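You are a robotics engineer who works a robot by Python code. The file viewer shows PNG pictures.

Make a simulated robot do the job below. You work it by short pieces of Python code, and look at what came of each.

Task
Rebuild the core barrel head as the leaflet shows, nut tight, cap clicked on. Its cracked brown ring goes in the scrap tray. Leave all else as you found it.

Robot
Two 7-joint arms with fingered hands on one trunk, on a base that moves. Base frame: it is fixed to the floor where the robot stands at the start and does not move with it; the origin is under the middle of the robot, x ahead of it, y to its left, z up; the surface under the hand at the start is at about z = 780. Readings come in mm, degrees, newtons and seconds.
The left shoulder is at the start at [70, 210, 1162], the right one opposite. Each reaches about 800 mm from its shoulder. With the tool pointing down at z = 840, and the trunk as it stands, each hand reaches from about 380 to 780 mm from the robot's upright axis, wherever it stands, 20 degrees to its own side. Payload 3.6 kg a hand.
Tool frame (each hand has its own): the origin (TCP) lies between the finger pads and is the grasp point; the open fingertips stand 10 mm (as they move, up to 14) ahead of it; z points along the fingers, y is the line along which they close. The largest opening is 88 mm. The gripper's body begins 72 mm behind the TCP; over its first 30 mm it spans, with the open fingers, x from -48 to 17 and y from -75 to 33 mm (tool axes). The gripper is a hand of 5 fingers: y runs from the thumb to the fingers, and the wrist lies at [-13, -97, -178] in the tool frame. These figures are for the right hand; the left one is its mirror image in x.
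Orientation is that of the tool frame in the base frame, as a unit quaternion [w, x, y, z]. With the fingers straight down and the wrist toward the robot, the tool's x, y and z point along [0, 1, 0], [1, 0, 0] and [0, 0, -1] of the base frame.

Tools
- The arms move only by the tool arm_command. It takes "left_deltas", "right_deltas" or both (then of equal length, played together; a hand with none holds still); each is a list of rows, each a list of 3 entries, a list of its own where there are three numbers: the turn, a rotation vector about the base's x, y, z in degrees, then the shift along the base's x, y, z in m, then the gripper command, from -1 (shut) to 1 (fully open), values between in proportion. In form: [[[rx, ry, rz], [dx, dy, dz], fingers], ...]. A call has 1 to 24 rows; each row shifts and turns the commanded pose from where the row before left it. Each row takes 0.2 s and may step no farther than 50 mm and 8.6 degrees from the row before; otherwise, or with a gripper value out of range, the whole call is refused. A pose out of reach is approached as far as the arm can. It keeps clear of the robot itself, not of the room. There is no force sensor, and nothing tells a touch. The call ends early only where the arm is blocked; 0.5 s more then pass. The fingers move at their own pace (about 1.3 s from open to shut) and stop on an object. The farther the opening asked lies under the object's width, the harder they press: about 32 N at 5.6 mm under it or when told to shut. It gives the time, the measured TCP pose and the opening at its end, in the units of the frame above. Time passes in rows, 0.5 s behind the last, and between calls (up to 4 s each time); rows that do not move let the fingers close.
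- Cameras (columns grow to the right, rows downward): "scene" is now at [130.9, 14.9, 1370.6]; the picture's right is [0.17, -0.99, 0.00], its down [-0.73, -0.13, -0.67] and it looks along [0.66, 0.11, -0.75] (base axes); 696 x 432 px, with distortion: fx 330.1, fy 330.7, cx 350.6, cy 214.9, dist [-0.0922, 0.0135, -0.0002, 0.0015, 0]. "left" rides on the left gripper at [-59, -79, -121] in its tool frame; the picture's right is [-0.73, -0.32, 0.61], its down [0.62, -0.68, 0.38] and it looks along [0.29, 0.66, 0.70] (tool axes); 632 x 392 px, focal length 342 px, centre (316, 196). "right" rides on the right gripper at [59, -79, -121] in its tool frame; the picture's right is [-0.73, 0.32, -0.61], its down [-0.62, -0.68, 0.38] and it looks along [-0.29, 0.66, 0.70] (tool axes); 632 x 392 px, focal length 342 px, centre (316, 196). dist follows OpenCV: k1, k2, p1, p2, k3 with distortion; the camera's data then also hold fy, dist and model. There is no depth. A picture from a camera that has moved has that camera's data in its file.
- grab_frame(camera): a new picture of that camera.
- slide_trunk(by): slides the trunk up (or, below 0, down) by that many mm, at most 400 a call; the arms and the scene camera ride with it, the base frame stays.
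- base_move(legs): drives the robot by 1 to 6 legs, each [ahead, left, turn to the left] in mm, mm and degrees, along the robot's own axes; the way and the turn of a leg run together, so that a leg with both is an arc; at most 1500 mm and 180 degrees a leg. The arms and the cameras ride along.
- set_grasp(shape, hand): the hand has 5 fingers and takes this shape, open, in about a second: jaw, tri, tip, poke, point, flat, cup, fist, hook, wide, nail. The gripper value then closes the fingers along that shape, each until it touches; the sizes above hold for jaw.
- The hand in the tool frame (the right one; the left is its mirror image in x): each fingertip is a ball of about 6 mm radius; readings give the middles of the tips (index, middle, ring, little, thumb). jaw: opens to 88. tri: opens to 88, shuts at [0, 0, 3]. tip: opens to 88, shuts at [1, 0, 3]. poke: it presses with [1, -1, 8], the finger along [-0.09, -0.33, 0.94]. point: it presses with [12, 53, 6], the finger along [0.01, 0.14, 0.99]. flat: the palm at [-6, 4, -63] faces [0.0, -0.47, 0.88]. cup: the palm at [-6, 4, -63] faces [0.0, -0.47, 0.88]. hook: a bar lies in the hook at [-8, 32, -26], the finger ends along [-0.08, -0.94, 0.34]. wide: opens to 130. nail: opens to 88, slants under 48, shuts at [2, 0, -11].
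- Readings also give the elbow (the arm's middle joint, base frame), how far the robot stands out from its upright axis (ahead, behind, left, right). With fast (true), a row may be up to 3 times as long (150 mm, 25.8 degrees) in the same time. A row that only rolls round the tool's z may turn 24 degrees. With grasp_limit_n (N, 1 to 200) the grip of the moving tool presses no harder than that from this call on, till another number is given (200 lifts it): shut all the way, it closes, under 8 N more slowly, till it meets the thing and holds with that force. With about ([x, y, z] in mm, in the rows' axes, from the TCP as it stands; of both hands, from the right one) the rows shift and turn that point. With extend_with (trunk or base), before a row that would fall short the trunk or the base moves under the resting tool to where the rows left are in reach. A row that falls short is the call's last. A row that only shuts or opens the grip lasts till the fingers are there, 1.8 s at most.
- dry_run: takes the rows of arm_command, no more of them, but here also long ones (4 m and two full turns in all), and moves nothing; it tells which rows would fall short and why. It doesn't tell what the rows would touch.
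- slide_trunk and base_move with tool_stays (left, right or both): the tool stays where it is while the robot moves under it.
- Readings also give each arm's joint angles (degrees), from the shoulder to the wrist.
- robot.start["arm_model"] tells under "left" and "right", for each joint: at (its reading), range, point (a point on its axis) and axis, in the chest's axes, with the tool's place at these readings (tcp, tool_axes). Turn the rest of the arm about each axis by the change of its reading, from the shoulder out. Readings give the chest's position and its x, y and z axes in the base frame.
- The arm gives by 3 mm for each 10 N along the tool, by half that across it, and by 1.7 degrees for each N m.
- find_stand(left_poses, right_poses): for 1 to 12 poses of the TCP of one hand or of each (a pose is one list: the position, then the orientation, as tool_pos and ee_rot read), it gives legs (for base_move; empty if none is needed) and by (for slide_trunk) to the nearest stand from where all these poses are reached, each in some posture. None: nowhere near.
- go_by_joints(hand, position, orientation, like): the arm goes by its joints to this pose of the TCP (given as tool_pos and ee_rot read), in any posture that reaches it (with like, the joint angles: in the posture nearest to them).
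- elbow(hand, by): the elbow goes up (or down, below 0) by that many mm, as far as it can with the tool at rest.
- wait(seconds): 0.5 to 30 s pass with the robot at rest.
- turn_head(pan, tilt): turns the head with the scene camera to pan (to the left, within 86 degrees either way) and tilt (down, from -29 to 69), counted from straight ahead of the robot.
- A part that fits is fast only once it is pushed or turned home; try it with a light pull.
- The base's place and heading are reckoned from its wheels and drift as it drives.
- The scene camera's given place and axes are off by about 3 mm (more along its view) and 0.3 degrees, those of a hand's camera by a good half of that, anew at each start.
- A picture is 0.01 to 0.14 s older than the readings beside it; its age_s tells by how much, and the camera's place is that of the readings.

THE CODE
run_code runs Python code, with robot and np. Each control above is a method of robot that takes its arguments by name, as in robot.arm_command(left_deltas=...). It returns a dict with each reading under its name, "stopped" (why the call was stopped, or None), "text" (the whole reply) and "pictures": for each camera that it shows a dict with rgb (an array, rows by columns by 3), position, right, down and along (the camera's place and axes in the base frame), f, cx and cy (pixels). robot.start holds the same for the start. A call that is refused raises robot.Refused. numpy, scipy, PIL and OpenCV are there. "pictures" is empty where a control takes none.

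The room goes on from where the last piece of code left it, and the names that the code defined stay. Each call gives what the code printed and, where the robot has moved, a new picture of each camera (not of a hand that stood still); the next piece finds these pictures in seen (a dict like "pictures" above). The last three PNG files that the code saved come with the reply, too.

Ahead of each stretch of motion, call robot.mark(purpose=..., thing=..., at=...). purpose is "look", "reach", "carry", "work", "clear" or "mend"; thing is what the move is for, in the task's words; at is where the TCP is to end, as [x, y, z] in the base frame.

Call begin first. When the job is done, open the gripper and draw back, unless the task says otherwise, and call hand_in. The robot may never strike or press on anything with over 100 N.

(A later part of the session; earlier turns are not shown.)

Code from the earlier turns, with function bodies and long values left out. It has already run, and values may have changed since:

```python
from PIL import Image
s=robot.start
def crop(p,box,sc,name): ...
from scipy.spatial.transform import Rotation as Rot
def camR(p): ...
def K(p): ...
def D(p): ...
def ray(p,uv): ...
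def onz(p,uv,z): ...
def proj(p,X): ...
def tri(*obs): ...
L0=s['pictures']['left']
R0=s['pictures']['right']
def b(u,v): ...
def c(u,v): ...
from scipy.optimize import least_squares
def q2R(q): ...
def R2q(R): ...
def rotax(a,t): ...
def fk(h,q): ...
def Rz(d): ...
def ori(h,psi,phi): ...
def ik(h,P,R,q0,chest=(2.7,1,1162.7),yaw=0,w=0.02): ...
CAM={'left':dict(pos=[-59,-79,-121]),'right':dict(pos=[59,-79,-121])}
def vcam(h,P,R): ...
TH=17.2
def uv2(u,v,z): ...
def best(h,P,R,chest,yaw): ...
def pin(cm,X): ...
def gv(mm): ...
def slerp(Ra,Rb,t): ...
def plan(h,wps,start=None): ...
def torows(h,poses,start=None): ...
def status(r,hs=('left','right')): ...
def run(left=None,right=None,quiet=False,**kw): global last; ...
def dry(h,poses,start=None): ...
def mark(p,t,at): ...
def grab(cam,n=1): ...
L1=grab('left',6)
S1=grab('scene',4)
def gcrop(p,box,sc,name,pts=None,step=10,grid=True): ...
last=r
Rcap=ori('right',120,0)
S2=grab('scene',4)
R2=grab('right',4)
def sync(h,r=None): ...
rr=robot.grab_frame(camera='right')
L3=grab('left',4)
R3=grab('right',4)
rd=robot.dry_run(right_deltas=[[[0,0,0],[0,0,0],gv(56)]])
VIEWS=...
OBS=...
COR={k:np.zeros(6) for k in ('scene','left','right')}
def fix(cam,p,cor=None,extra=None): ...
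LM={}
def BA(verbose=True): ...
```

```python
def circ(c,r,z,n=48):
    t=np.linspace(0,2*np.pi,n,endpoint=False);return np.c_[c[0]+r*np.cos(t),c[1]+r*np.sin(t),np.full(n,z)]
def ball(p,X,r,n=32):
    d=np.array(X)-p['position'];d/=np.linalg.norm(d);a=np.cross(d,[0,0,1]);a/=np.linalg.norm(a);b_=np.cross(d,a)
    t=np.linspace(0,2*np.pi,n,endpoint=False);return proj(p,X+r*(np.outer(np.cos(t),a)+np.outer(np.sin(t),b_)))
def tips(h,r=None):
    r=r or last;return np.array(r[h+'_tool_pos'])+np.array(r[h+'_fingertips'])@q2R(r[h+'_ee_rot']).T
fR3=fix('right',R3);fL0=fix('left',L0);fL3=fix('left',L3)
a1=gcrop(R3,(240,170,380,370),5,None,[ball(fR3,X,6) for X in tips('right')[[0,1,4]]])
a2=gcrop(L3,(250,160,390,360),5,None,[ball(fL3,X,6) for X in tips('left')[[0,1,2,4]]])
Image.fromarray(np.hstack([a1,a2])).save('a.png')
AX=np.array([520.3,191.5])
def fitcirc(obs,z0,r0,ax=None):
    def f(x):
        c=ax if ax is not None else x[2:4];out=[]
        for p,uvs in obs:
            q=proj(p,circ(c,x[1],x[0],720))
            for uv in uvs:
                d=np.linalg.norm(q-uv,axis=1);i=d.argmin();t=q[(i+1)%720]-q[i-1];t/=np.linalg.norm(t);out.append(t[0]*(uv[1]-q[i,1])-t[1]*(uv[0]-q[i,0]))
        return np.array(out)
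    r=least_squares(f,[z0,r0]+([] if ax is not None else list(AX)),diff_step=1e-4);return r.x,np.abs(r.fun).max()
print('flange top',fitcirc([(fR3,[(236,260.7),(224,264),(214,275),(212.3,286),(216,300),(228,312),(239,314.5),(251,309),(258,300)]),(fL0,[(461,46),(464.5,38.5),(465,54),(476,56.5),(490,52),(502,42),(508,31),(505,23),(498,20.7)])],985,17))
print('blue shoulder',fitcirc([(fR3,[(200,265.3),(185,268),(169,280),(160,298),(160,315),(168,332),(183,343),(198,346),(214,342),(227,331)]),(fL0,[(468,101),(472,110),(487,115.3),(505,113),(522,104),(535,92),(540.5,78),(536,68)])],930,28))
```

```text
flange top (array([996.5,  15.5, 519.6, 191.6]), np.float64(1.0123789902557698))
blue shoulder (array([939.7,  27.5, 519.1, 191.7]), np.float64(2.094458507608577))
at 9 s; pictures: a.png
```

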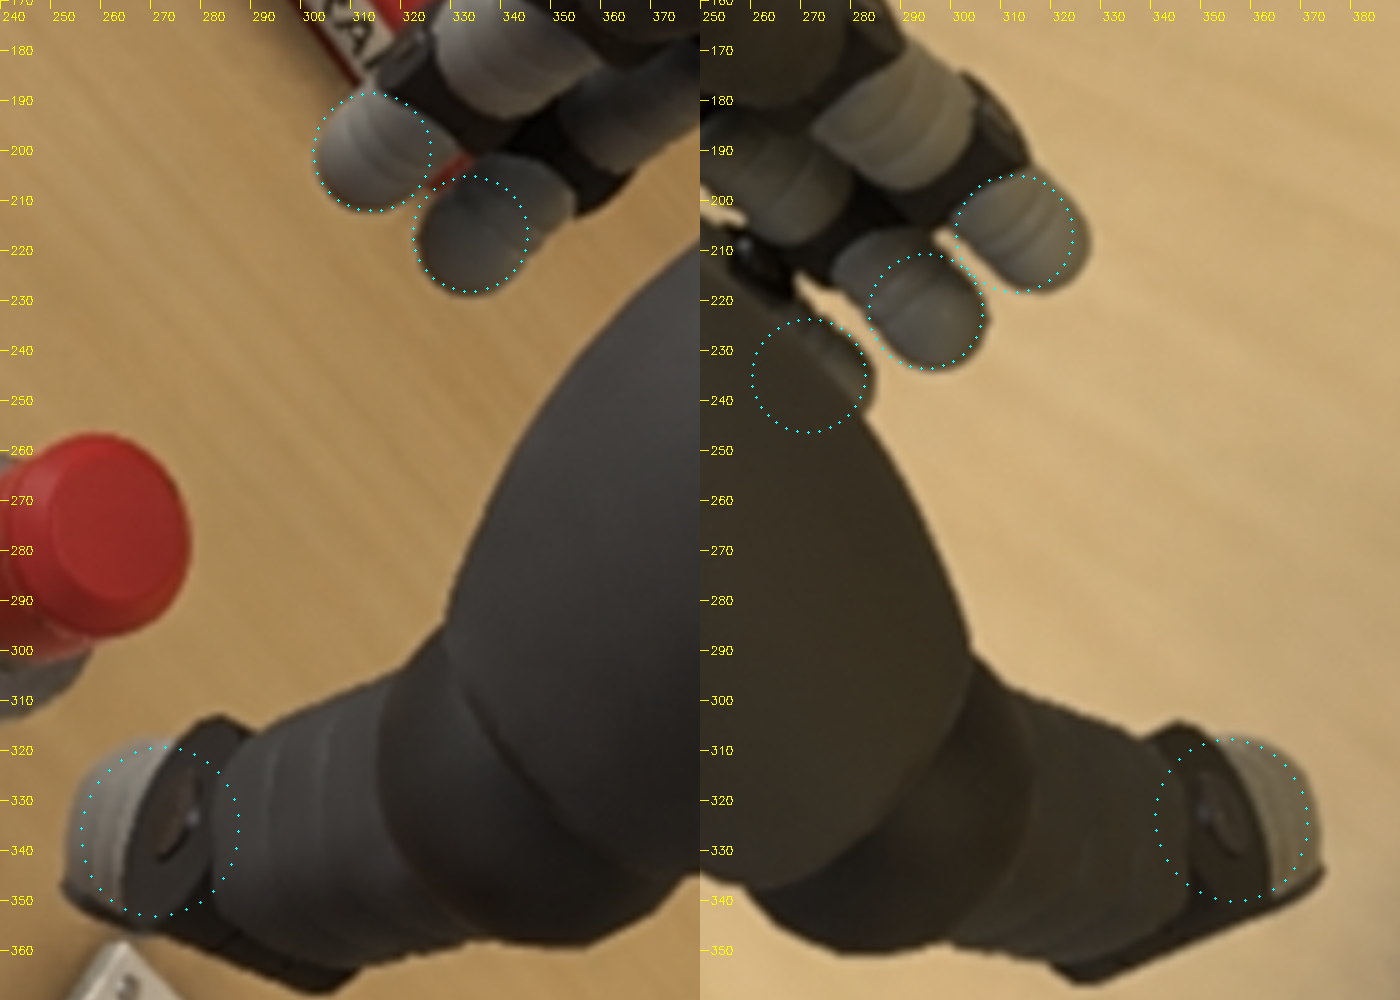

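```python
AX=np.array([519.7,191.6])
sync('right');sync('left')
mark('reach','cap',(*AX,1017))
r=run(right=plan('right',[dict(P=(*AX,1030),g=gv(46),v=20),dict(P=(*AX,1017),v=8)]))
def cur(h):
    p=fix(h,robot.grab_frame(camera=h)['pictures'][h]);return p
R4=grab('right',4);fR4=fix('right',R4)
print(q2R(r['right_ee_rot']).T@(R4['position']-r['right_tool_pos']),r['right_fingertips'])
gcrop(R4,(180,170,400,360),5,'a.png',[ball(fR4,X,6) for X in tips('right')[[0,1,4]]]+[proj(fR4,circ(AX,15.5,996.5)),proj(fR4,circ(AX,8.5,1024))])
```

```text
t=10.7 right pos [ 520.   191.8 1016.6] err [ 0.3  0.2 -0.4] rot err [-0.   0.  -0.2] open 44.6 q [ 76.3  -5.9 -92.5  73.7  45.6 -63.3  59.4]
[  58.1  -79.  -121.1] [[7.2, 29.6, 2.5], [-6.5, 29.1, 3.3], [-20.7, -6.5, -47.2], [-31.0, -7.0, -51.4], [-0.5, -28.5, 2.0]]
at 11 s; pictures: scene, right, a.png
```

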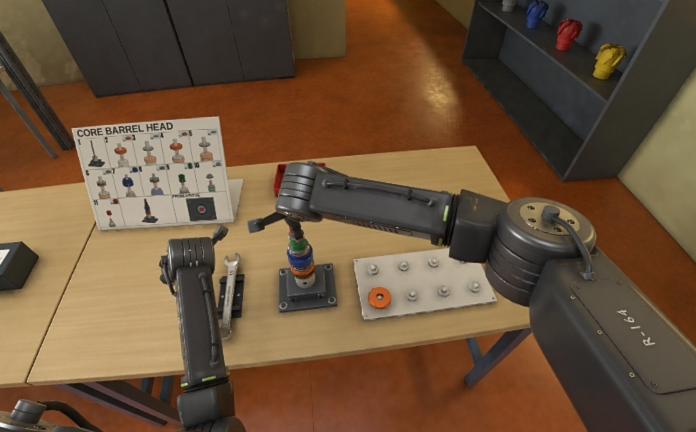

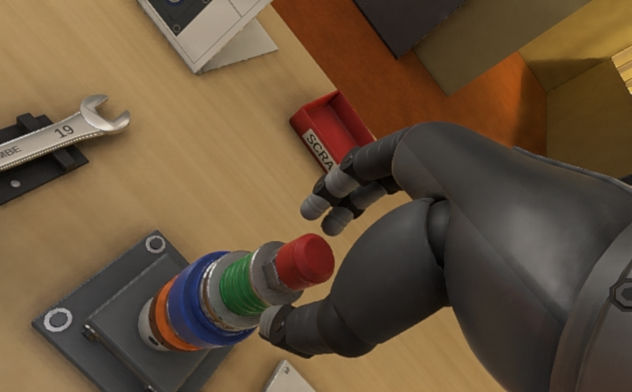

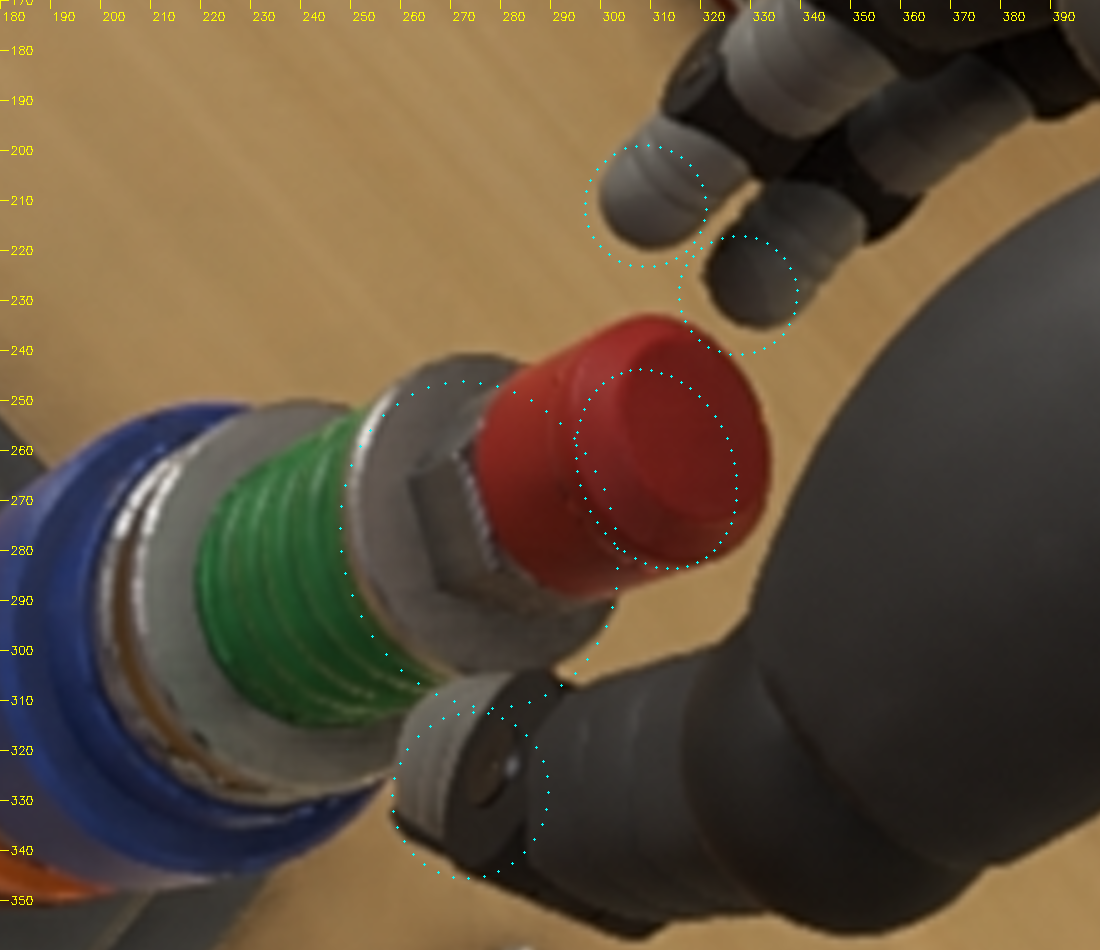

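```python
for i in range(3): 
    p=robot.grab_frame(camera='right')['pictures']['right'];print(p['position'],np.round(p['along'],4).tolist(),p['age_s'])
NOM={'left':np.array([-59.,-79,-121]),'right':np.array([59.,-79,-121])}
def attach(h,p,pos,quat):
    p['tcp']=np.array(pos,float);p['Rt']=q2R(quat);p['given']=np.array(p.get('given',p['position']));p['givenR']=p.get('givenR',camR(p))
    return p
def viatcp(h,p):
    q=dict(p);q['position']=p['tcp']+p['Rt']@NOM[h];q['right'],q['down'],q['along']=CAM[h]['R']@p['Rt'].T;return q
attach('left',L0,s['left_tool_pos'],s['left_ee_rot'])
attach('left',L3,[443.2,415.8,896.9],last['left_ee_rot'])
attach('right',R2,[568.1,-26.8,1087.9],[0.0,0.707,0.707,-0.001])
attach('right',R3,[517.4,189.9,1067.2],R2q(Rot.from_rotvec(np.radians([.1,.2,-.3])).as_matrix()@Rcap))
attach('right',R4,last['right_tool_pos'],last['right_ee_rot'])
print(last['left_tool_pos'],last['left_ee_rot'],last['right_ee_rot'])
L4=grab('left',2);print(L4['position'],L3['position'])
gcrop(R4,(0,80,320,392),4,'a.png',step=20)
```

```text
[ 422.5  202.9 1137.7] [0.715, 0.0771, -0.6948] 0.029
[ 422.5  202.9 1137.7] [0.715, 0.0771, -0.6948] 0.029
[ 422.5  202.9 1137.7] [0.715, 0.0771, -0.6948] 0.029
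[443.2, 415.5, 896.5] [0.076, 0.088, 0.993, -0.007] [0.0, 0.501, 0.865, 0.0]
[ 470.   330.5 1024.8] [ 469.9  330.7 1025.1]
at 11 s; pictures: a.png
```

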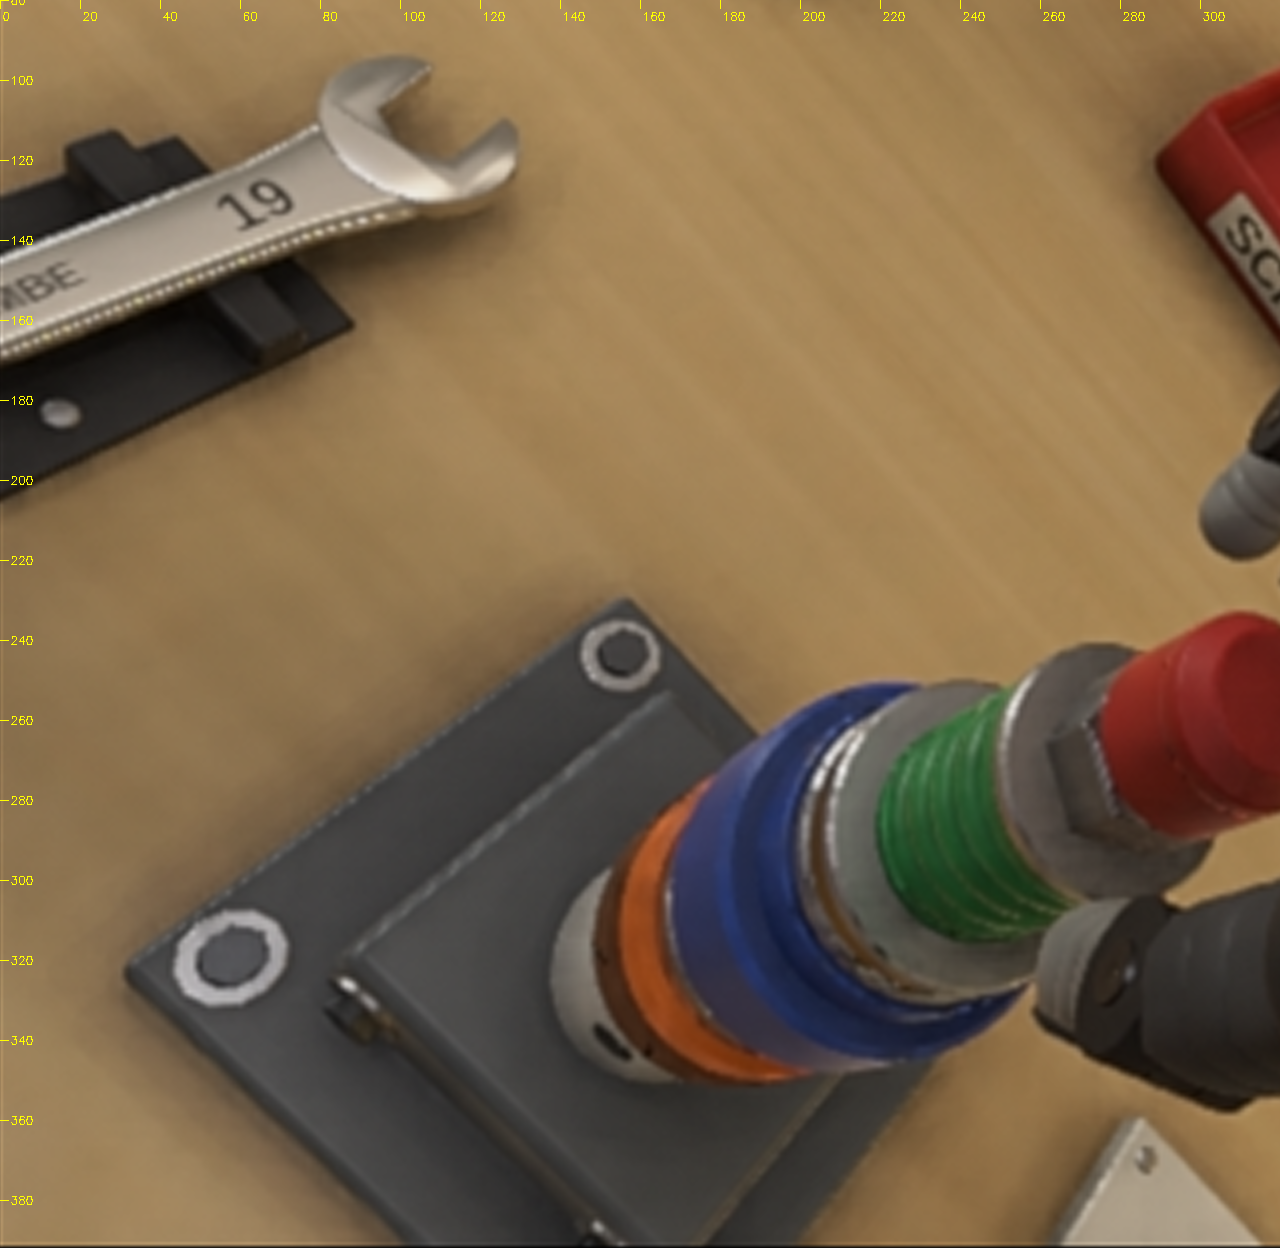

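```python
VIEWS['R4']=('right',R4)
for n,uv in dict(boltFL=(57.7,319.5),boltBL=(155.2,243.8),plBL=(286.5,370),scrR=(15.1,183.3),jawL=(95.3,107.2),jawR=(113.3,121.5),tipL=(107.7,96.6),tipR=(126.6,109.6),n9=(68,129.6),restBR=(88.3,161),restBL=(44.6,114.3),hole=(153.3,340.3),cap=(317.5,255.3)).items(): OBS[n]['R4']=uv
def pnp(v,p0,rotfree=False):
    ns=[n for n in OBS if v in OBS[n] and n in LM and n not in('cap',)]
    def f(x): return np.r_[((proj(fix(VIEWS[v][0],p0,extra=x),[LM[n] for n in ns])-[OBS[n][v] for n in ns])/.3).ravel(),x[3:]/(1 if rotfree else .05)]
    r=least_squares(f,np.zeros(6));return fix(VIEWS[v][0],p0,extra=r.x)['position'],np.round(r.x[3:],2).tolist(),r.cost
for rf in (False,True):
    a=pnp('R3',R3,rf);b_=pnp('R4',R4,rf);print(a,b_,b_[0]-a[0])
```

```text
(array([ 419.9,  201.9, 1186.5]), [-0.0, 0.0, 0.01], np.float64(3.7572211918971474)) (array([ 423. ,  202.8, 1135.2]), [0.03, 0.01, 0.02], np.float64(19.571206687392625)) [  3.1   0.9 -51.3]
(array([ 419.9,  202.1, 1186.6]), [0.01, -0.02, 0.03], np.float64(3.700405316494733)) (array([ 424.2,  203.9, 1136.1]), [0.27, 0.13, 0.09], np.float64(17.412443522936634)) [  4.3   1.8 -50.4]
at 11 s; pictures: none, as the robot has not moved
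```

```python
def base(cam,p):
    if cam=='scene': return p
    q=viatcp(cam,p)
    q['position']=0.8*q['position']+0.2*(p['given']+p['Rt']@BIAS[cam]);return q
BIAS={'left':np.array([0.8,0,-0.4]),'right':np.array([0.8,1.5,0])}
def fix(cam,p,cor=None,extra=None):
    c=(COR[cam] if cor is None else cor).copy()
    if extra is not None: c=c+extra
    q=dict(base(cam,p));R=camR(q);q['position']=np.array(q['position'])+R.T@c[:3]
    q['right'],q['down'],q['along']=Rot.from_rotvec(np.radians(c[3:])).as_matrix()@R;return q
def grab(cam,n=3):
    ps=[robot.grab_frame(camera=cam)['pictures'][cam] for _ in range(n)]
    p=dict(ps[-1]);p['rgb']=np.clip(np.mean([q['rgb'].astype(float) for q in ps],0)+.5,0,255).astype(np.uint8)
    if cam!='scene':
        attach(cam,p,last[cam+'_tool_pos'],last[cam+'_ee_rot']);p['tips']=np.array(last[cam+'_fingertips'])
    return p
def toolcam(h,cor=None):
    c=COR[h] if cor is None else cor;R=CAM[h]['R'];M=Rot.from_rotvec(np.radians(c[3:])).as_matrix()@R
    return dict(position=NOM[h]+R.T@c[:3],right=M[0],down=M[1],along=M[2],f=341.9,cx=316.,cy=196.)
TIPOBS=[('right',(7.3,34.1,3.8),(314.2,201)),('right',(-6.7,34.3,3.7),(334.3,217.8)),('right',(7.2,29.6,2.5),(310.3,208.5)),('right',(-6.5,29.1,3.3),(331.8,224.3)),
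 ('left',(-4.7,31.0,2.8),(316.3,207)),('left',(8.6,31.3,3.5),(296,223))]
del VIEWS['L1']
def BA(verbose=True):
    names=list(OBS);vs=list(VIEWS)
    X0=np.array([LM[n] if n in LM else tri(*[(fix(*VIEWS[v]),uv) for v,uv in OBS[n].items()])[0] for n in names])
    sig=np.array([[.6,.6,.6,.07,.07,.07] for v in vs])
    def f(x):
        cs=dict(zip(('scene','left','right'),x[:18].reshape(3,6)));ex=x[18:18+6*len(vs)].reshape(-1,6);X=x[18+6*len(vs):].reshape(-1,3)
        res=[cs['scene']/[3,3,4,.3,.3,.3],cs['left']/[1.7,1.7,2.2,.2,.2,.2],cs['right']/[1.7,1.7,2.2,.2,.2,.2],(ex/sig).ravel()]
        for j,v in enumerate(vs):
            idx=[i for i,n in enumerate(names) if v in OBS[n]]
            if not idx: continue
            p=fix(VIEWS[v][0],VIEWS[v][1],cs[VIEWS[v][0]],ex[j])
            res.append(((proj(p,X[idx])-np.array([OBS[names[i]][v] for i in idx]))/0.4).ravel())
        for h,t,uv in TIPOBS: res.append((proj(toolcam(h,cs[h]),t)[0]-uv)/1.5)
        return np.concatenate(res)
    x0=np.r_[COR['scene'],COR['left'],COR['right'],np.zeros(6*len(vs)),X0.ravel()]
    r=least_squares(f,x0,loss='soft_l1',f_scale=2)
    cov=np.linalg.inv(r.jac.T@r.jac);sd=np.sqrt(np.diag(cov))
    for i,k in enumerate(('scene','left','right')):
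        COR[k]=r.x[6*i:6*i+6];print(k,np.round(COR[k],2).tolist(),np.round(sd[6*i:6*i+6],2).tolist())
    o=18+6*len(vs);ex={v:r.x[18+6*j:24+6*j] for j,v in enumerate(vs)}
    for i,n in enumerate(names):
        LM[n]=r.x[o+3*i:o+3*i+3]
        if verbose: print(n,LM[n],sd[o+3*i:o+3*i+3],{v:round(float(np.linalg.norm(proj(fix(*VIEWS[v],extra=ex[v]),LM[n])[0]-uv)),1) for v,uv in OBS[n].items()})
    print('cost',r.cost,{v:np.round(e[:3],1).tolist() for v,e in ex.items()})
    return ex
EX=BA()
def V(v): return fix(*VIEWS[v],extra=EX[v])
print('flange top',fitcirc([(V('R3'),[(236,260.7),(224,264),(214,275),(212.3,286),(216,300),(228,312),(239,314.5),(251,309),(258,300)]),(V('L0'),[(461,46),(464.5,38.5),(465,54),(476,56.5),(490,52),(502,42),(508,31),(505,23),(498,20.7)]),
 (V('R4'),[(275,240.7),(262,244.5),(254,254),(251,268),(254,285),(262,297),(274,304),(298,299),(303,291)])],995,16))
```

```text
scene [-0.47, -3.38, -2.5, 0.02, -0.08, -0.19] [2.03, 2.12, 2.09, 0.17, 0.16, 0.16]
left [0.45, -0.02, -1.47, 0.15, -0.02, 0.11] [0.71, 0.68, 1.03, 0.14, 0.14, 0.12]
right [-0.79, 0.41, 1.62, -0.1, -0.07, 0.1] [0.59, 0.58, 1.16, 0.14, 0.14, 0.1]
boltFL [457.8 233.7 792.5] [0.8 0.6 2. ] {'S1': 0.1, 'S2': 0.1, 'L0': 0.1, 'R3': 0.1, 'R4': 0.2}
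boltBL [547.2 261.3 793.7] [1.1 0.7 2.4] {'S1': 0.3, 'S2': 0.3, 'L0': 0.2, 'R3': 0.1, 'R4': 0.2}
boltFR [492.1 122.8 792. ] [1.1 0.8 2.3] {'S1': 0.0, 'S2': 0.1, 'L0': 0.0}
boltBR [579.4 149.5 796.4] [ 7.9  2.5 11.3] {'S1': 0.2, 'S2': 0.2}
plBL [614.3  81.6 788.3] [1.4 0.8 2.2] {'L0': 0.2, 'R2': 0.0, 'R3': 0.2, 'S2': 0.2, 'R4': 0.1}
ped1 [592.4  36.  794.3] [1.3 0.9 2.3] {'L0': 0.2, 'R2': 0.2, 'S2': 0.1}
scrL [458.3 393.4 783.4] [0.7 0.8 1.9] {'S1': 0.1, 'S2': 0.2, 'L0': 0.1, 'L3': 0.0}
scrR [470.1 354.9 783.6] [0.7 0.7 1.7] {'S1': 0.1, 'S2': 0.3, 'L0': 0.1, 'L3': 0.1, 'R3': 0.2, 'R4': 0.1}
jawL [549.8 410.2 800.3] [1.2 1.3 2.8] {'L3': 0.3, 'R3': 0.2, 'R4': 0.5}
jawR [561.4 394.2 796.5] [1.2 1.1 2.5] {'L3': 0.1, 'R3': 0.6, 'R4': 0.3}
tipL [566.1 421.  800.5] [1.3 1.3 2.7] {'L3': 0.4, 'R3': 0.1, 'L0': 0.5, 'R4': 0.2}
tipR [577.2 403.7 801. ] [1.4 1.2 2.5] {'L3': 0.4, 'R3': 0.3, 'L0': 0.8, 'R4': 0.3}
n9 [519.  388.8 802.6] [0.9 1.  2.3] {'L3': 0.3, 'R3': 0.7, 'L0': 0.5, 'R4': 0.6}
ring [366.4 343.1 804.2] [0.7 0.9 2.7] {'S1': 0.2, 'S2': 0.3, 'L0': 0.2}
cap [ 520.   192.1 1025.7] [1.4 0.5 1.7] {'R3': 0.4, 'S1': 0.2, 'S2': 0.3, 'R4': 0.4}
hole [497.8 185.3 843.6] [0.9 0.6 1.9] {'S1': 0.1, 'S2': 0.0, 'L0': 0.1, 'R3': 0.2, 'R4': 0.2}
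restBR [528.6 362.9 783. ] [0.9 0.8 2. ] {'L3': 0.2, 'R3': 0.1, 'L0': 0.5, 'R4': 0.1}
restBL [512.5 419.2 780.9] [0.9 1.1 2.4] {'L3': 0.2, 'R3': 0.1, 'L0': 0.2, 'R4': 0.1}
cost 23.568482966856802 {'S1': [0.1, -0.0, -0.1], 'S2': [-0.1, -0.1, -0.0], 'L0': [0.0, 0.1, 0.0], 'L3': [0.1, -0.1, -0.2], 'R2': [-0.0, 0.3, -0.1], 'R3': [-0.1, -0.7, 0.1], 'R4': [0.1, 0.4, 0.1]}
flange top (array([998.1,  15.4, 518.8, 192.4]), np.float64(0.9911340364890592))
at 11 s; pictures: none, as the robot has not moved
```

```python
mark('work','cap',(*AX,1055))
r=run(right=plan('right',[dict(g=-1)]),grasp_limit_n=30);print(r['right_fingertips'])
P0=np.array(r['right_tool_pos'])
AX=np.array([519.2,192.1])
r=run(right=plan('right',[dict(P=(*AX,1029),v=3),dict(P=(*AX,1056),v=10)]));print(r['right_fingertips'])
R5=grab('right');S5=grab('scene')
gcrop(R5,(150,170,400,370),5,'a.png')
```

```text
t=12.5 right pos [ 520.3  191.4 1017.3] err [ 0.6 -0.2  0.3] rot err [ 0.  -0.2 -0.2] open 15.2 q [ 76.2  -5.8 -92.5  73.8  45.5 -63.3  59.6]
[[7.0, 11.9, 1.9], [-8.7, 11.5, 2.9], [-21.0, -6.1, -47.6], [-31.5, -6.5, -53.2], [1.1, -13.3, 2.0]]
t=14.8 right pos [ 518.3  192.8 1057.3] err [-0.9  0.7  1.3] rot err [ 0.  -0.2 -0. ] open 10.8 q [ 79.5  -5.5 -89.3  76.2  48.3 -67.4  58.4]
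[[7.4, 14.1, 4.4], [-7.7, 9.0, 2.2], [-20.8, -2.9, -54.6], [-31.3, -5.2, -59.0], [0.8, -11.7, 2.1]]
at 15 s; pictures: scene, right, a.png
```

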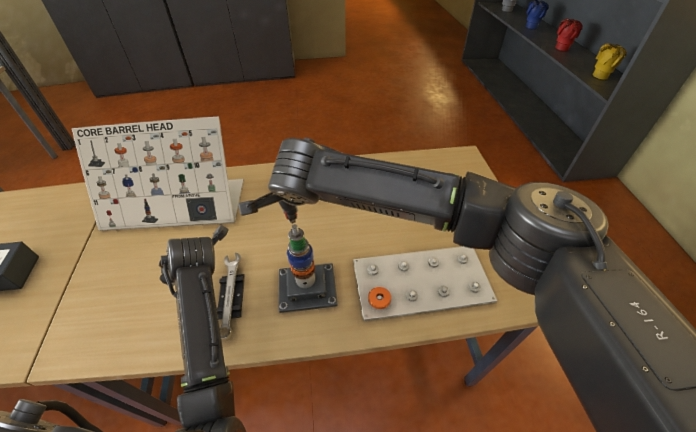

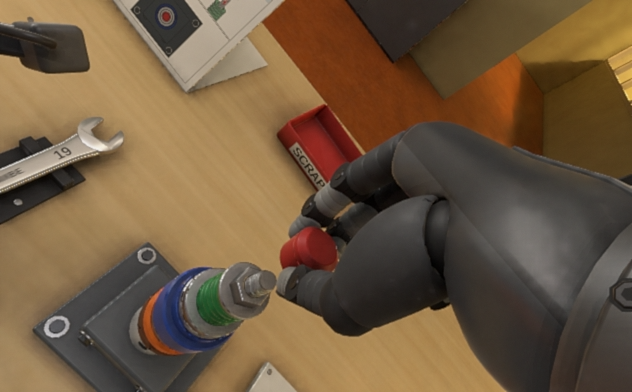

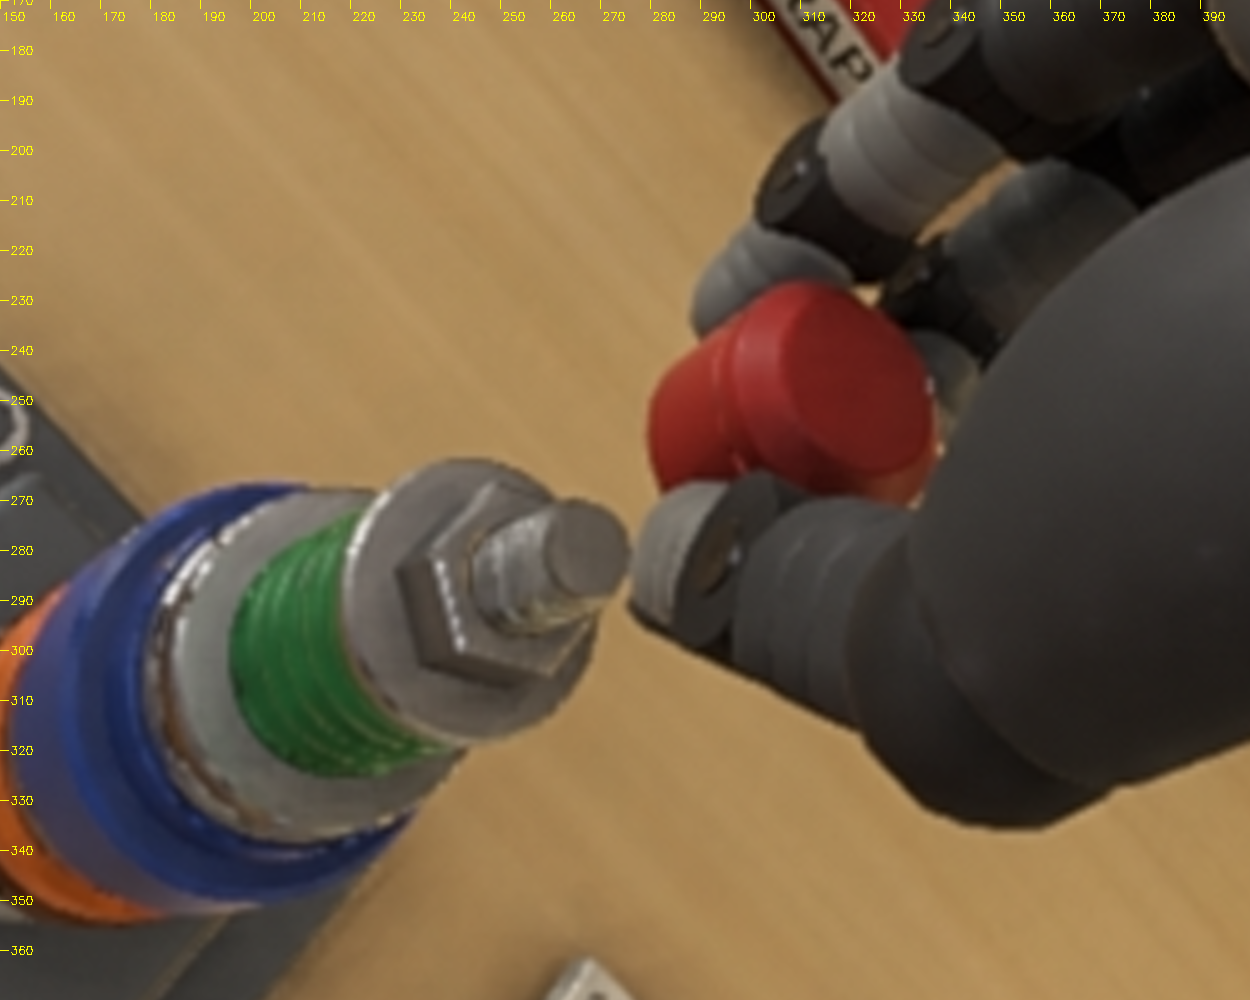

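```python
gcrop(R5,(265,210,355,290),12,'a.png',step=5)
gcrop(R4,(255,220,345,300),12,'b.png',step=5)
gcrop(R5,(205,250,295,330),12,'c.png',step=5)
```

```text
at 15 s; pictures: a.png, b.png, c.png
```

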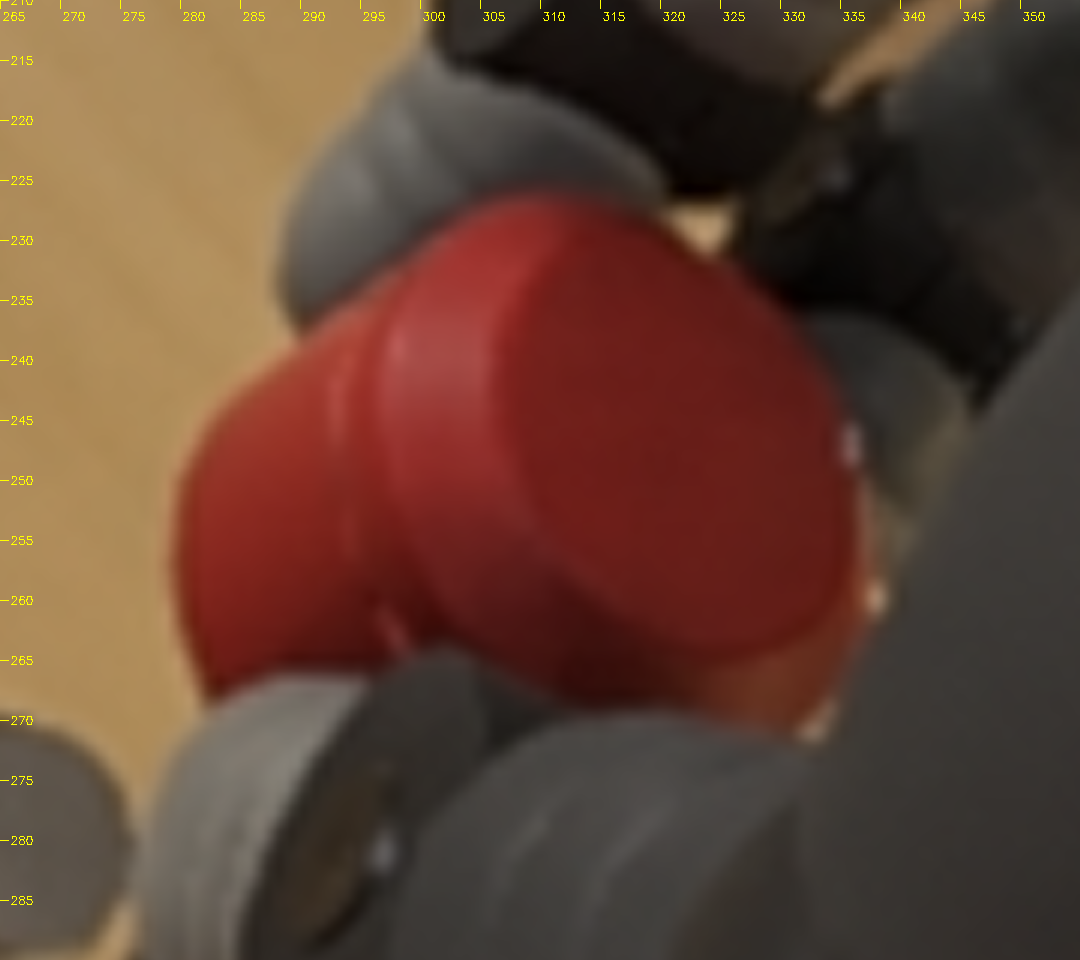

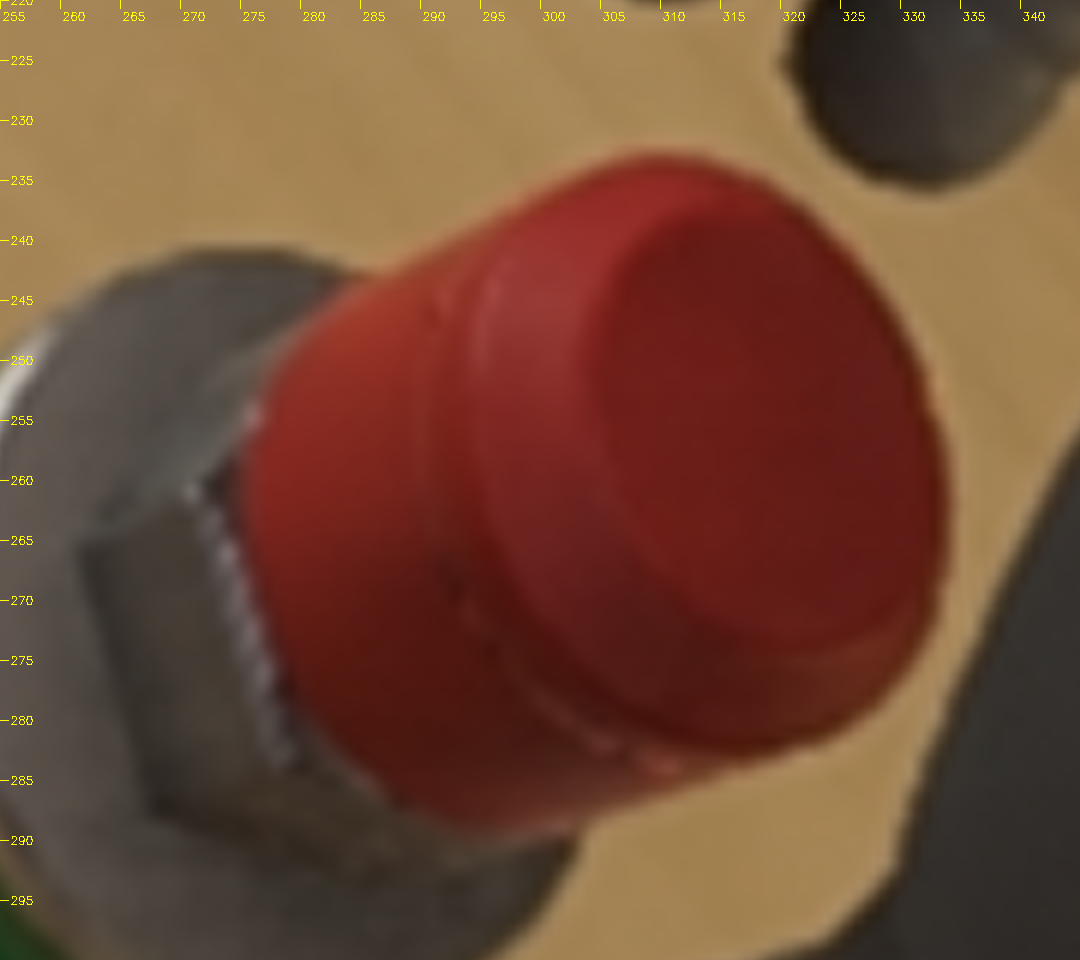

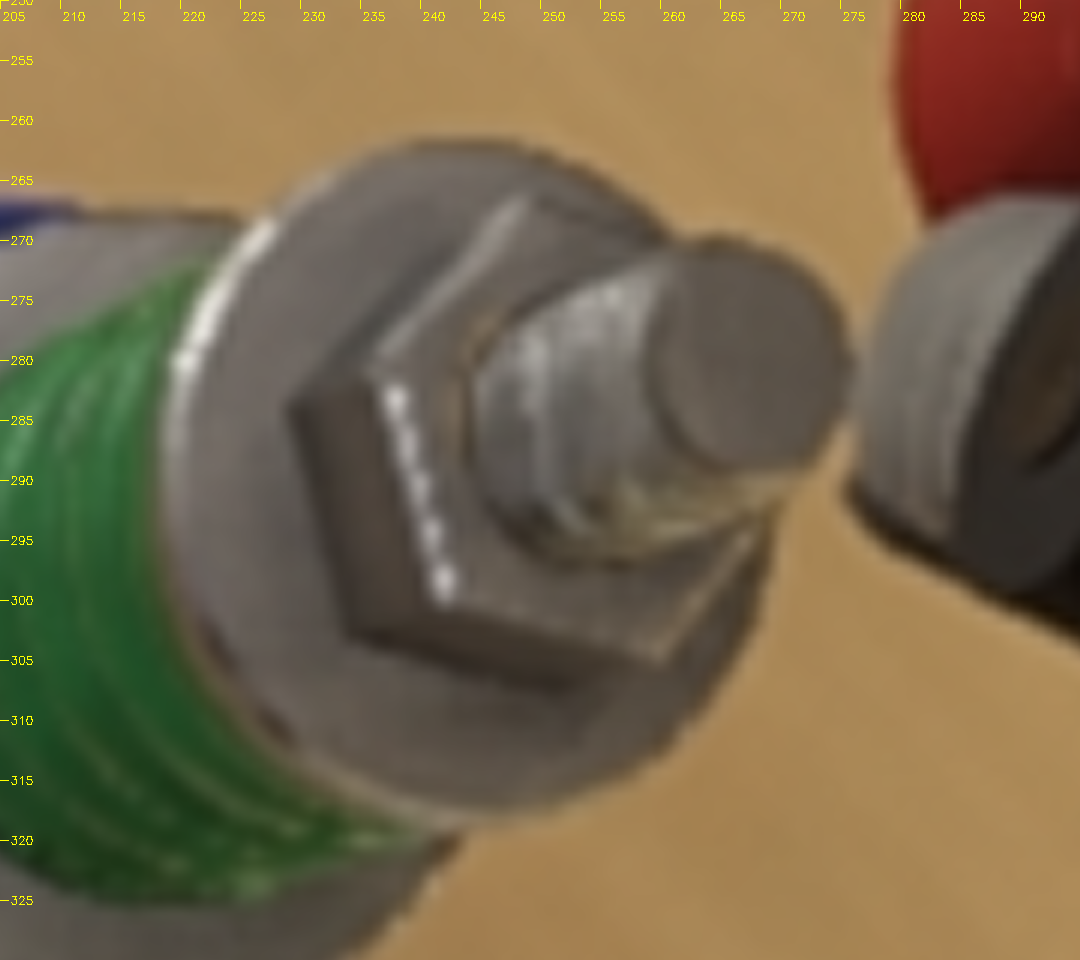

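```python
def cres(p,C,n,rad,uvs):
    """signed residual (mm, in the circle's plane, scaled) of pixel points against a 3D circle"""
    out=[]
    for uv in uvs:
        o,d=ray(p,uv);X=o+d*((C-o)@n)/(d@n);out.append(np.linalg.norm(X-C)-rad)
    return np.array(out)
Z=np.array([0,0,1.])
c4_top=[(304,251),(306,243),(311,238.5),(317,237),(324,241.5),(330,250),(333.7,261),(332,270),(327,273.5),(321,274.3),(313,271),(307,263)]
c4_sh=[(294.5,252),(296,242),(302,235.7),(310,232.7),(317,234.5),(296,263),(301,273),(309,280.5),(318,282.7),(327,279.5),(332.5,272)]
c4_bot=[(278.5,249.5),(275.3,257),(275.3,265),(278,275),(283,283),(290,288),(296,289.3)]
p4=V('R4')
def f(x): return np.r_[cres(p4,np.array([x[0],x[1],1025.7]),Z,x[2],c4_top),cres(p4,np.array([x[0],x[1],x[3]]),Z,x[4],c4_sh),cres(p4,np.array([x[0],x[1],x[5]]),Z,x[4],c4_bot)]
r_=least_squares(f,[519,192,8,1022,10.5,1007]);print(r_.x,np.abs(r_.fun).max());capd=r_.x
c5_top=[(306,242),(307.5,233),(312,228),(318,228),(326,232.5),(333,241.5),(336.5,252),(335,260),(330,264),(324,265),(316,262),(309.5,254)]
c5_sh=[(296.5,243),(297.5,235),(303,228.5),(310,225.7),(298,253),(302,262),(337.5,258),(336,266)]
c5_bot=[(283,244.5),(280,251),(279.3,258),(280.5,264),(282,268)]
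p5=fix('right',R5)
def f(x):
    n=np.array([x[3],x[4],1.]);n/=np.linalg.norm(n);C=x[:3]
    return np.r_[cres(p5,C,n,capd[2],c5_top),cres(p5,C-n*(1025.7-capd[3]),n,capd[4],c5_sh),cres(p5,C-n*(1025.7-capd[5]),n,capd[4],c5_bot)]
r_=least_squares(f,[519,192,1066,0,0]);print(r_.x[:3],np.degrees(r_.x[3:]),np.abs(r_.fun).max());capfit=r_.x
print('tcp',R5['tcp'],'cap top on spindle minus tcp at grip',np.array([*capd[:2],1025.7])-P0)
# hexagon
top=[(235.5,280.5),(241.5,301),(260,305),(249,266)];bot=[(229,283.7),(234,303),(252.5,307.3)]
def hexp(c,z,a,R=10.97): return np.array([[c[0]+R*np.cos(np.radians(a+60*k)),c[1]+R*np.sin(np.radians(a+60*k)),z] for k in range(6)])
fl5=[(244,261.7),(232,265),(222.5,277),(219.5,290),(222,302),(230,312.5),(245,317.5),(257,314),(266,304),(269.5,294),(256,266)]
tip5=[(259,280),(261,272),(266,270),(272,273),(276,281),(274,287.5),(269,289.5),(262,286.5)]
def f(x):
    c=x[:2];T=proj(p5,hexp(c,x[2],x[4],x[5]));B=proj(p5,hexp(c,x[3],x[4],x[5]))
    return np.r_[[np.linalg.norm(T-u,axis=1).min()*.5 for u in top],[np.linalg.norm(B-u,axis=1).min()*.5 for u in bot],cres(p5,np.array([*c,x[3]]),Z,x[6],fl5),cres(p5,np.array([*c,x[7]]),Z,x[8],tip5),(x[3]-998.1)*2]
r_=least_squares(f,[519,192,1006,998,20,10.97,15.5,1022,5]);print(r_.x,np.abs(r_.fun).max())
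```

```text
[ 520.8  191.8    8.  1022.9   10.9 1007.9] 0.6847746689012153
[ 520.8  196.3 1068.1] [-1.3  5.5] 0.892513580491685
tcp [ 518.3  192.8 1057.3] cap top on spindle minus tcp at grip [0.5 0.4 8.4]
[ 519.1  192.3 1007.6  998.1   18.8   10.8   15.4 1022.     5. ] 0.5988916735473102
at 15 s; pictures: none, as the robot has not moved
```

```python
HEX=18.8
for n,a,b1,b2 in [('bar nearL',(453,270),(21.5,143),(16.5,117)),('bar farL',(461,258),(32.5,138.6),(28,112.5)),('bar nearR',(550.5,322.5),(64.5,188),(65,169.5))]:
    print(n,tri((V('L3'),a),(V('R3'),b1),(V('R4'),b2)))
def touv(X): return Rz(-TH)@np.array(X)
pL3=V('L3');pL0=V('L0')
for n,uv in dict(l1=(478.5,286),l2=(437,360),l3=(420,389),r1=(521,295),r2=(481,360),r3=(460,390),rb1=(527,293),rb2=(487,360),rb3=(466,390)).items(): print(n,touv(onz(pL3,uv,802)))
for n,uv in dict(l1=(391,273),l2=(430,309.5),l3=(470,346),r1=(399,259.5),r2=(440,296),r3=(482,332),ring=(502.3,363.5)).items(): print('L0',n,touv(onz(pL0,uv,802)))
for n,uv in dict(bar1a=(384.5,286),bar1b=(391,292),bar1c=(418,256),bar2a=(432.5,333.5),bar2b=(440.5,341),bar2c=(473,301),bar2d=(465,294.5)).items(): print(n,touv(onz(pL0,uv,793)))
for n in ('jawL','jawR','tipL','tipR'): print(n,touv(onz(pL3,OBS[n]['L3'],803)),touv(onz(V('R4'),OBS[n]['R4'],803)))
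print('throat',touv(onz(pL3,(546,217),803)))
print('scr',touv(LM['scrL']),touv(LM['scrR']))
ch=np.array(last['chest position'])
for z in (860,800):
    q,e,m=ik('left',(464,373,z),ori('left',17.2,9),np.array(last['left_joint angles']),ch);print(q,e,m,fk('left',q)[2][[3,5]]+ch)
q,e,m=ik('right',(440,84,791),ori('right',115,0),np.array(last['right_joint angles']),ch);print(q,e,m,fk('right',q)[2][[3,5]]+ch)
```

```text
bar nearL (array([489.7, 413.6, 789.7]), [0.1, 0.2, 0.2])
bar farL (array([498.7, 415. , 793. ]), [0.2, 0.5, 0.6])
bar nearR (array([507.4, 358. , 786.1]), [0.3, 0.6, 0.6])
l1 [586.6 229.1 802. ]
l2 [536.7 227.8 802. ]
l3 [517.9 227.7 802. ]
r1 [593.7 208.1 802. ]
r2 [551.  209.2 802. ]
r3 [531.2 210.7 802. ]
rb1 [596.2 206.2 802. ]
rb2 [552.8 206.8 802. ]
rb3 [533.2 208.3 802. ]
L0 l1 [600.  228.8 802. ]
L0 l2 [534.9 229.1 802. ]
L0 l3 [481.7 228.6 802. ]
L0 r1 [603.  209.2 802. ]
L0 r2 [535.8 210.1 802. ]
L0 r3 [481.6 209.7 802. ]
L0 ring [451.8 219.8 802. ]
bar1a [600.6 248.3 793. ]
bar1b [588.6 247.9 793. ]
bar1c [590.5 191.1 793. ]
bar2a [519.7 248.4 793. ]
bar2b [508.5 248.1 793. ]
bar2c [509.  191.5 793. ]
bar2d [519.5 191.5 793. ]
jawL [645.1 228.6 803. ] [645.5 227.8 803. ]
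jawR [649.9 209.6 803. ] [649.4 208.1 803. ]
tipL [664.  233.9 803. ] [663.6 233.6 803. ]
tipR [669.5 214.8 803. ] [669.9 214.2 803. ]
throat [642.9 216.7 803. ]
scr [554.2 240.3 783.4] [554.  200.  783.6]
[ 22.2 -20.8  37.4  88.1 -63.3 -76.6  79.2] 0.011039144422507424 2.1590031487358594 [[ 203.3  117.8 1037.4]
 [ 454.2  268.5 1033.7]]
[ 19.7 -15.7  34.7  76.1 -60.3 -72.4  89.7] 0.007816082973253822 7.345350978610382 [[ 194.6  143.7 1025.5]
 [ 454.2  268.5  973.7]]
[ 35.5   8.9 -82.5  78.5   5.2 -55.4  60. ] 0.0073478820140698954 25.616782923425653 [[ 252.9 -228.9 1051.3]
 [ 357.5   31.7  968.8]]
at 15 s; pictures: none, as the robot has not moved
```

```python
CAPSPOT=uv2(445,-50,0)[:2]
WG=uv2(555,219,800.5);Rw=ori('left',17.2,9)
sync('left');sync('right')
pr=plan('right',[dict(P=(470,125,1052),v=30),dict(P=(445,90,1000),v=35),dict(P=(*CAPSPOT,825),v=45),dict(P=(*CAPSPOT,801),v=12),dict(P=(*CAPSPOT,792),v=5)])
pl=plan('left',[dict(P=(WG[0]-5,WG[1]+8,845),R=ori('left',12,9),n=7),dict(P=WG+[0,0,20],R=Rw,n=3),dict(P=WG,n=3)])
print(len(pr),len(pl))
mark('carry','cap',(*CAPSPOT,792))
r=run(left=pl,right=pr);print(r['right_fingertips'],r['left_fingertips'])
R6=grab('right');L6=grab('left');fL6=fix('left',L6)
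hl=np.array([uv2(u,219+sg*9.7,802) for u in range(480,630,4) for sg in (-1,1)])
gcrop(L6,(230,60,632,392),3,'a.png',[proj(fL6,hl)],step=20)
gcrop(R6,(230,180,400,340),6,'b.png')
```

```text
13 13
t=18.9 left pos [465.8 371.1 801. ] err [ 0.4 -2.2  0.5] rot err [0.1 0.3 0. ] open 49.3 q [ 15.5  -7.5  21.2  76.  -49.9 -80.6  95.5]
t=18.9 right pos [439.6  85.4 790.2] err [-0.3  1.6 -1.8] rot err [ 0.   0.3 -0. ] open 0.0 q [  53.2    8.4 -107.    78.7   14.5  -48.6   77.3]
[[5.0, -6.7, 0.4], [-7.6, 7.2, 5.1], [-21.1, -5.8, -49.7], [-30.2, -7.4, -55.3], [-2.4, 5.4, -1.5]] [[-4.7, 31.0, 2.8], [8.6, 31.3, 3.5], [22.8, 32.0, 0.1], [35.4, 33.7, -10.0], [-1.1, -31.7, 3.1]]
at 19 s; pictures: scene, right, left, a.png, b.png
```

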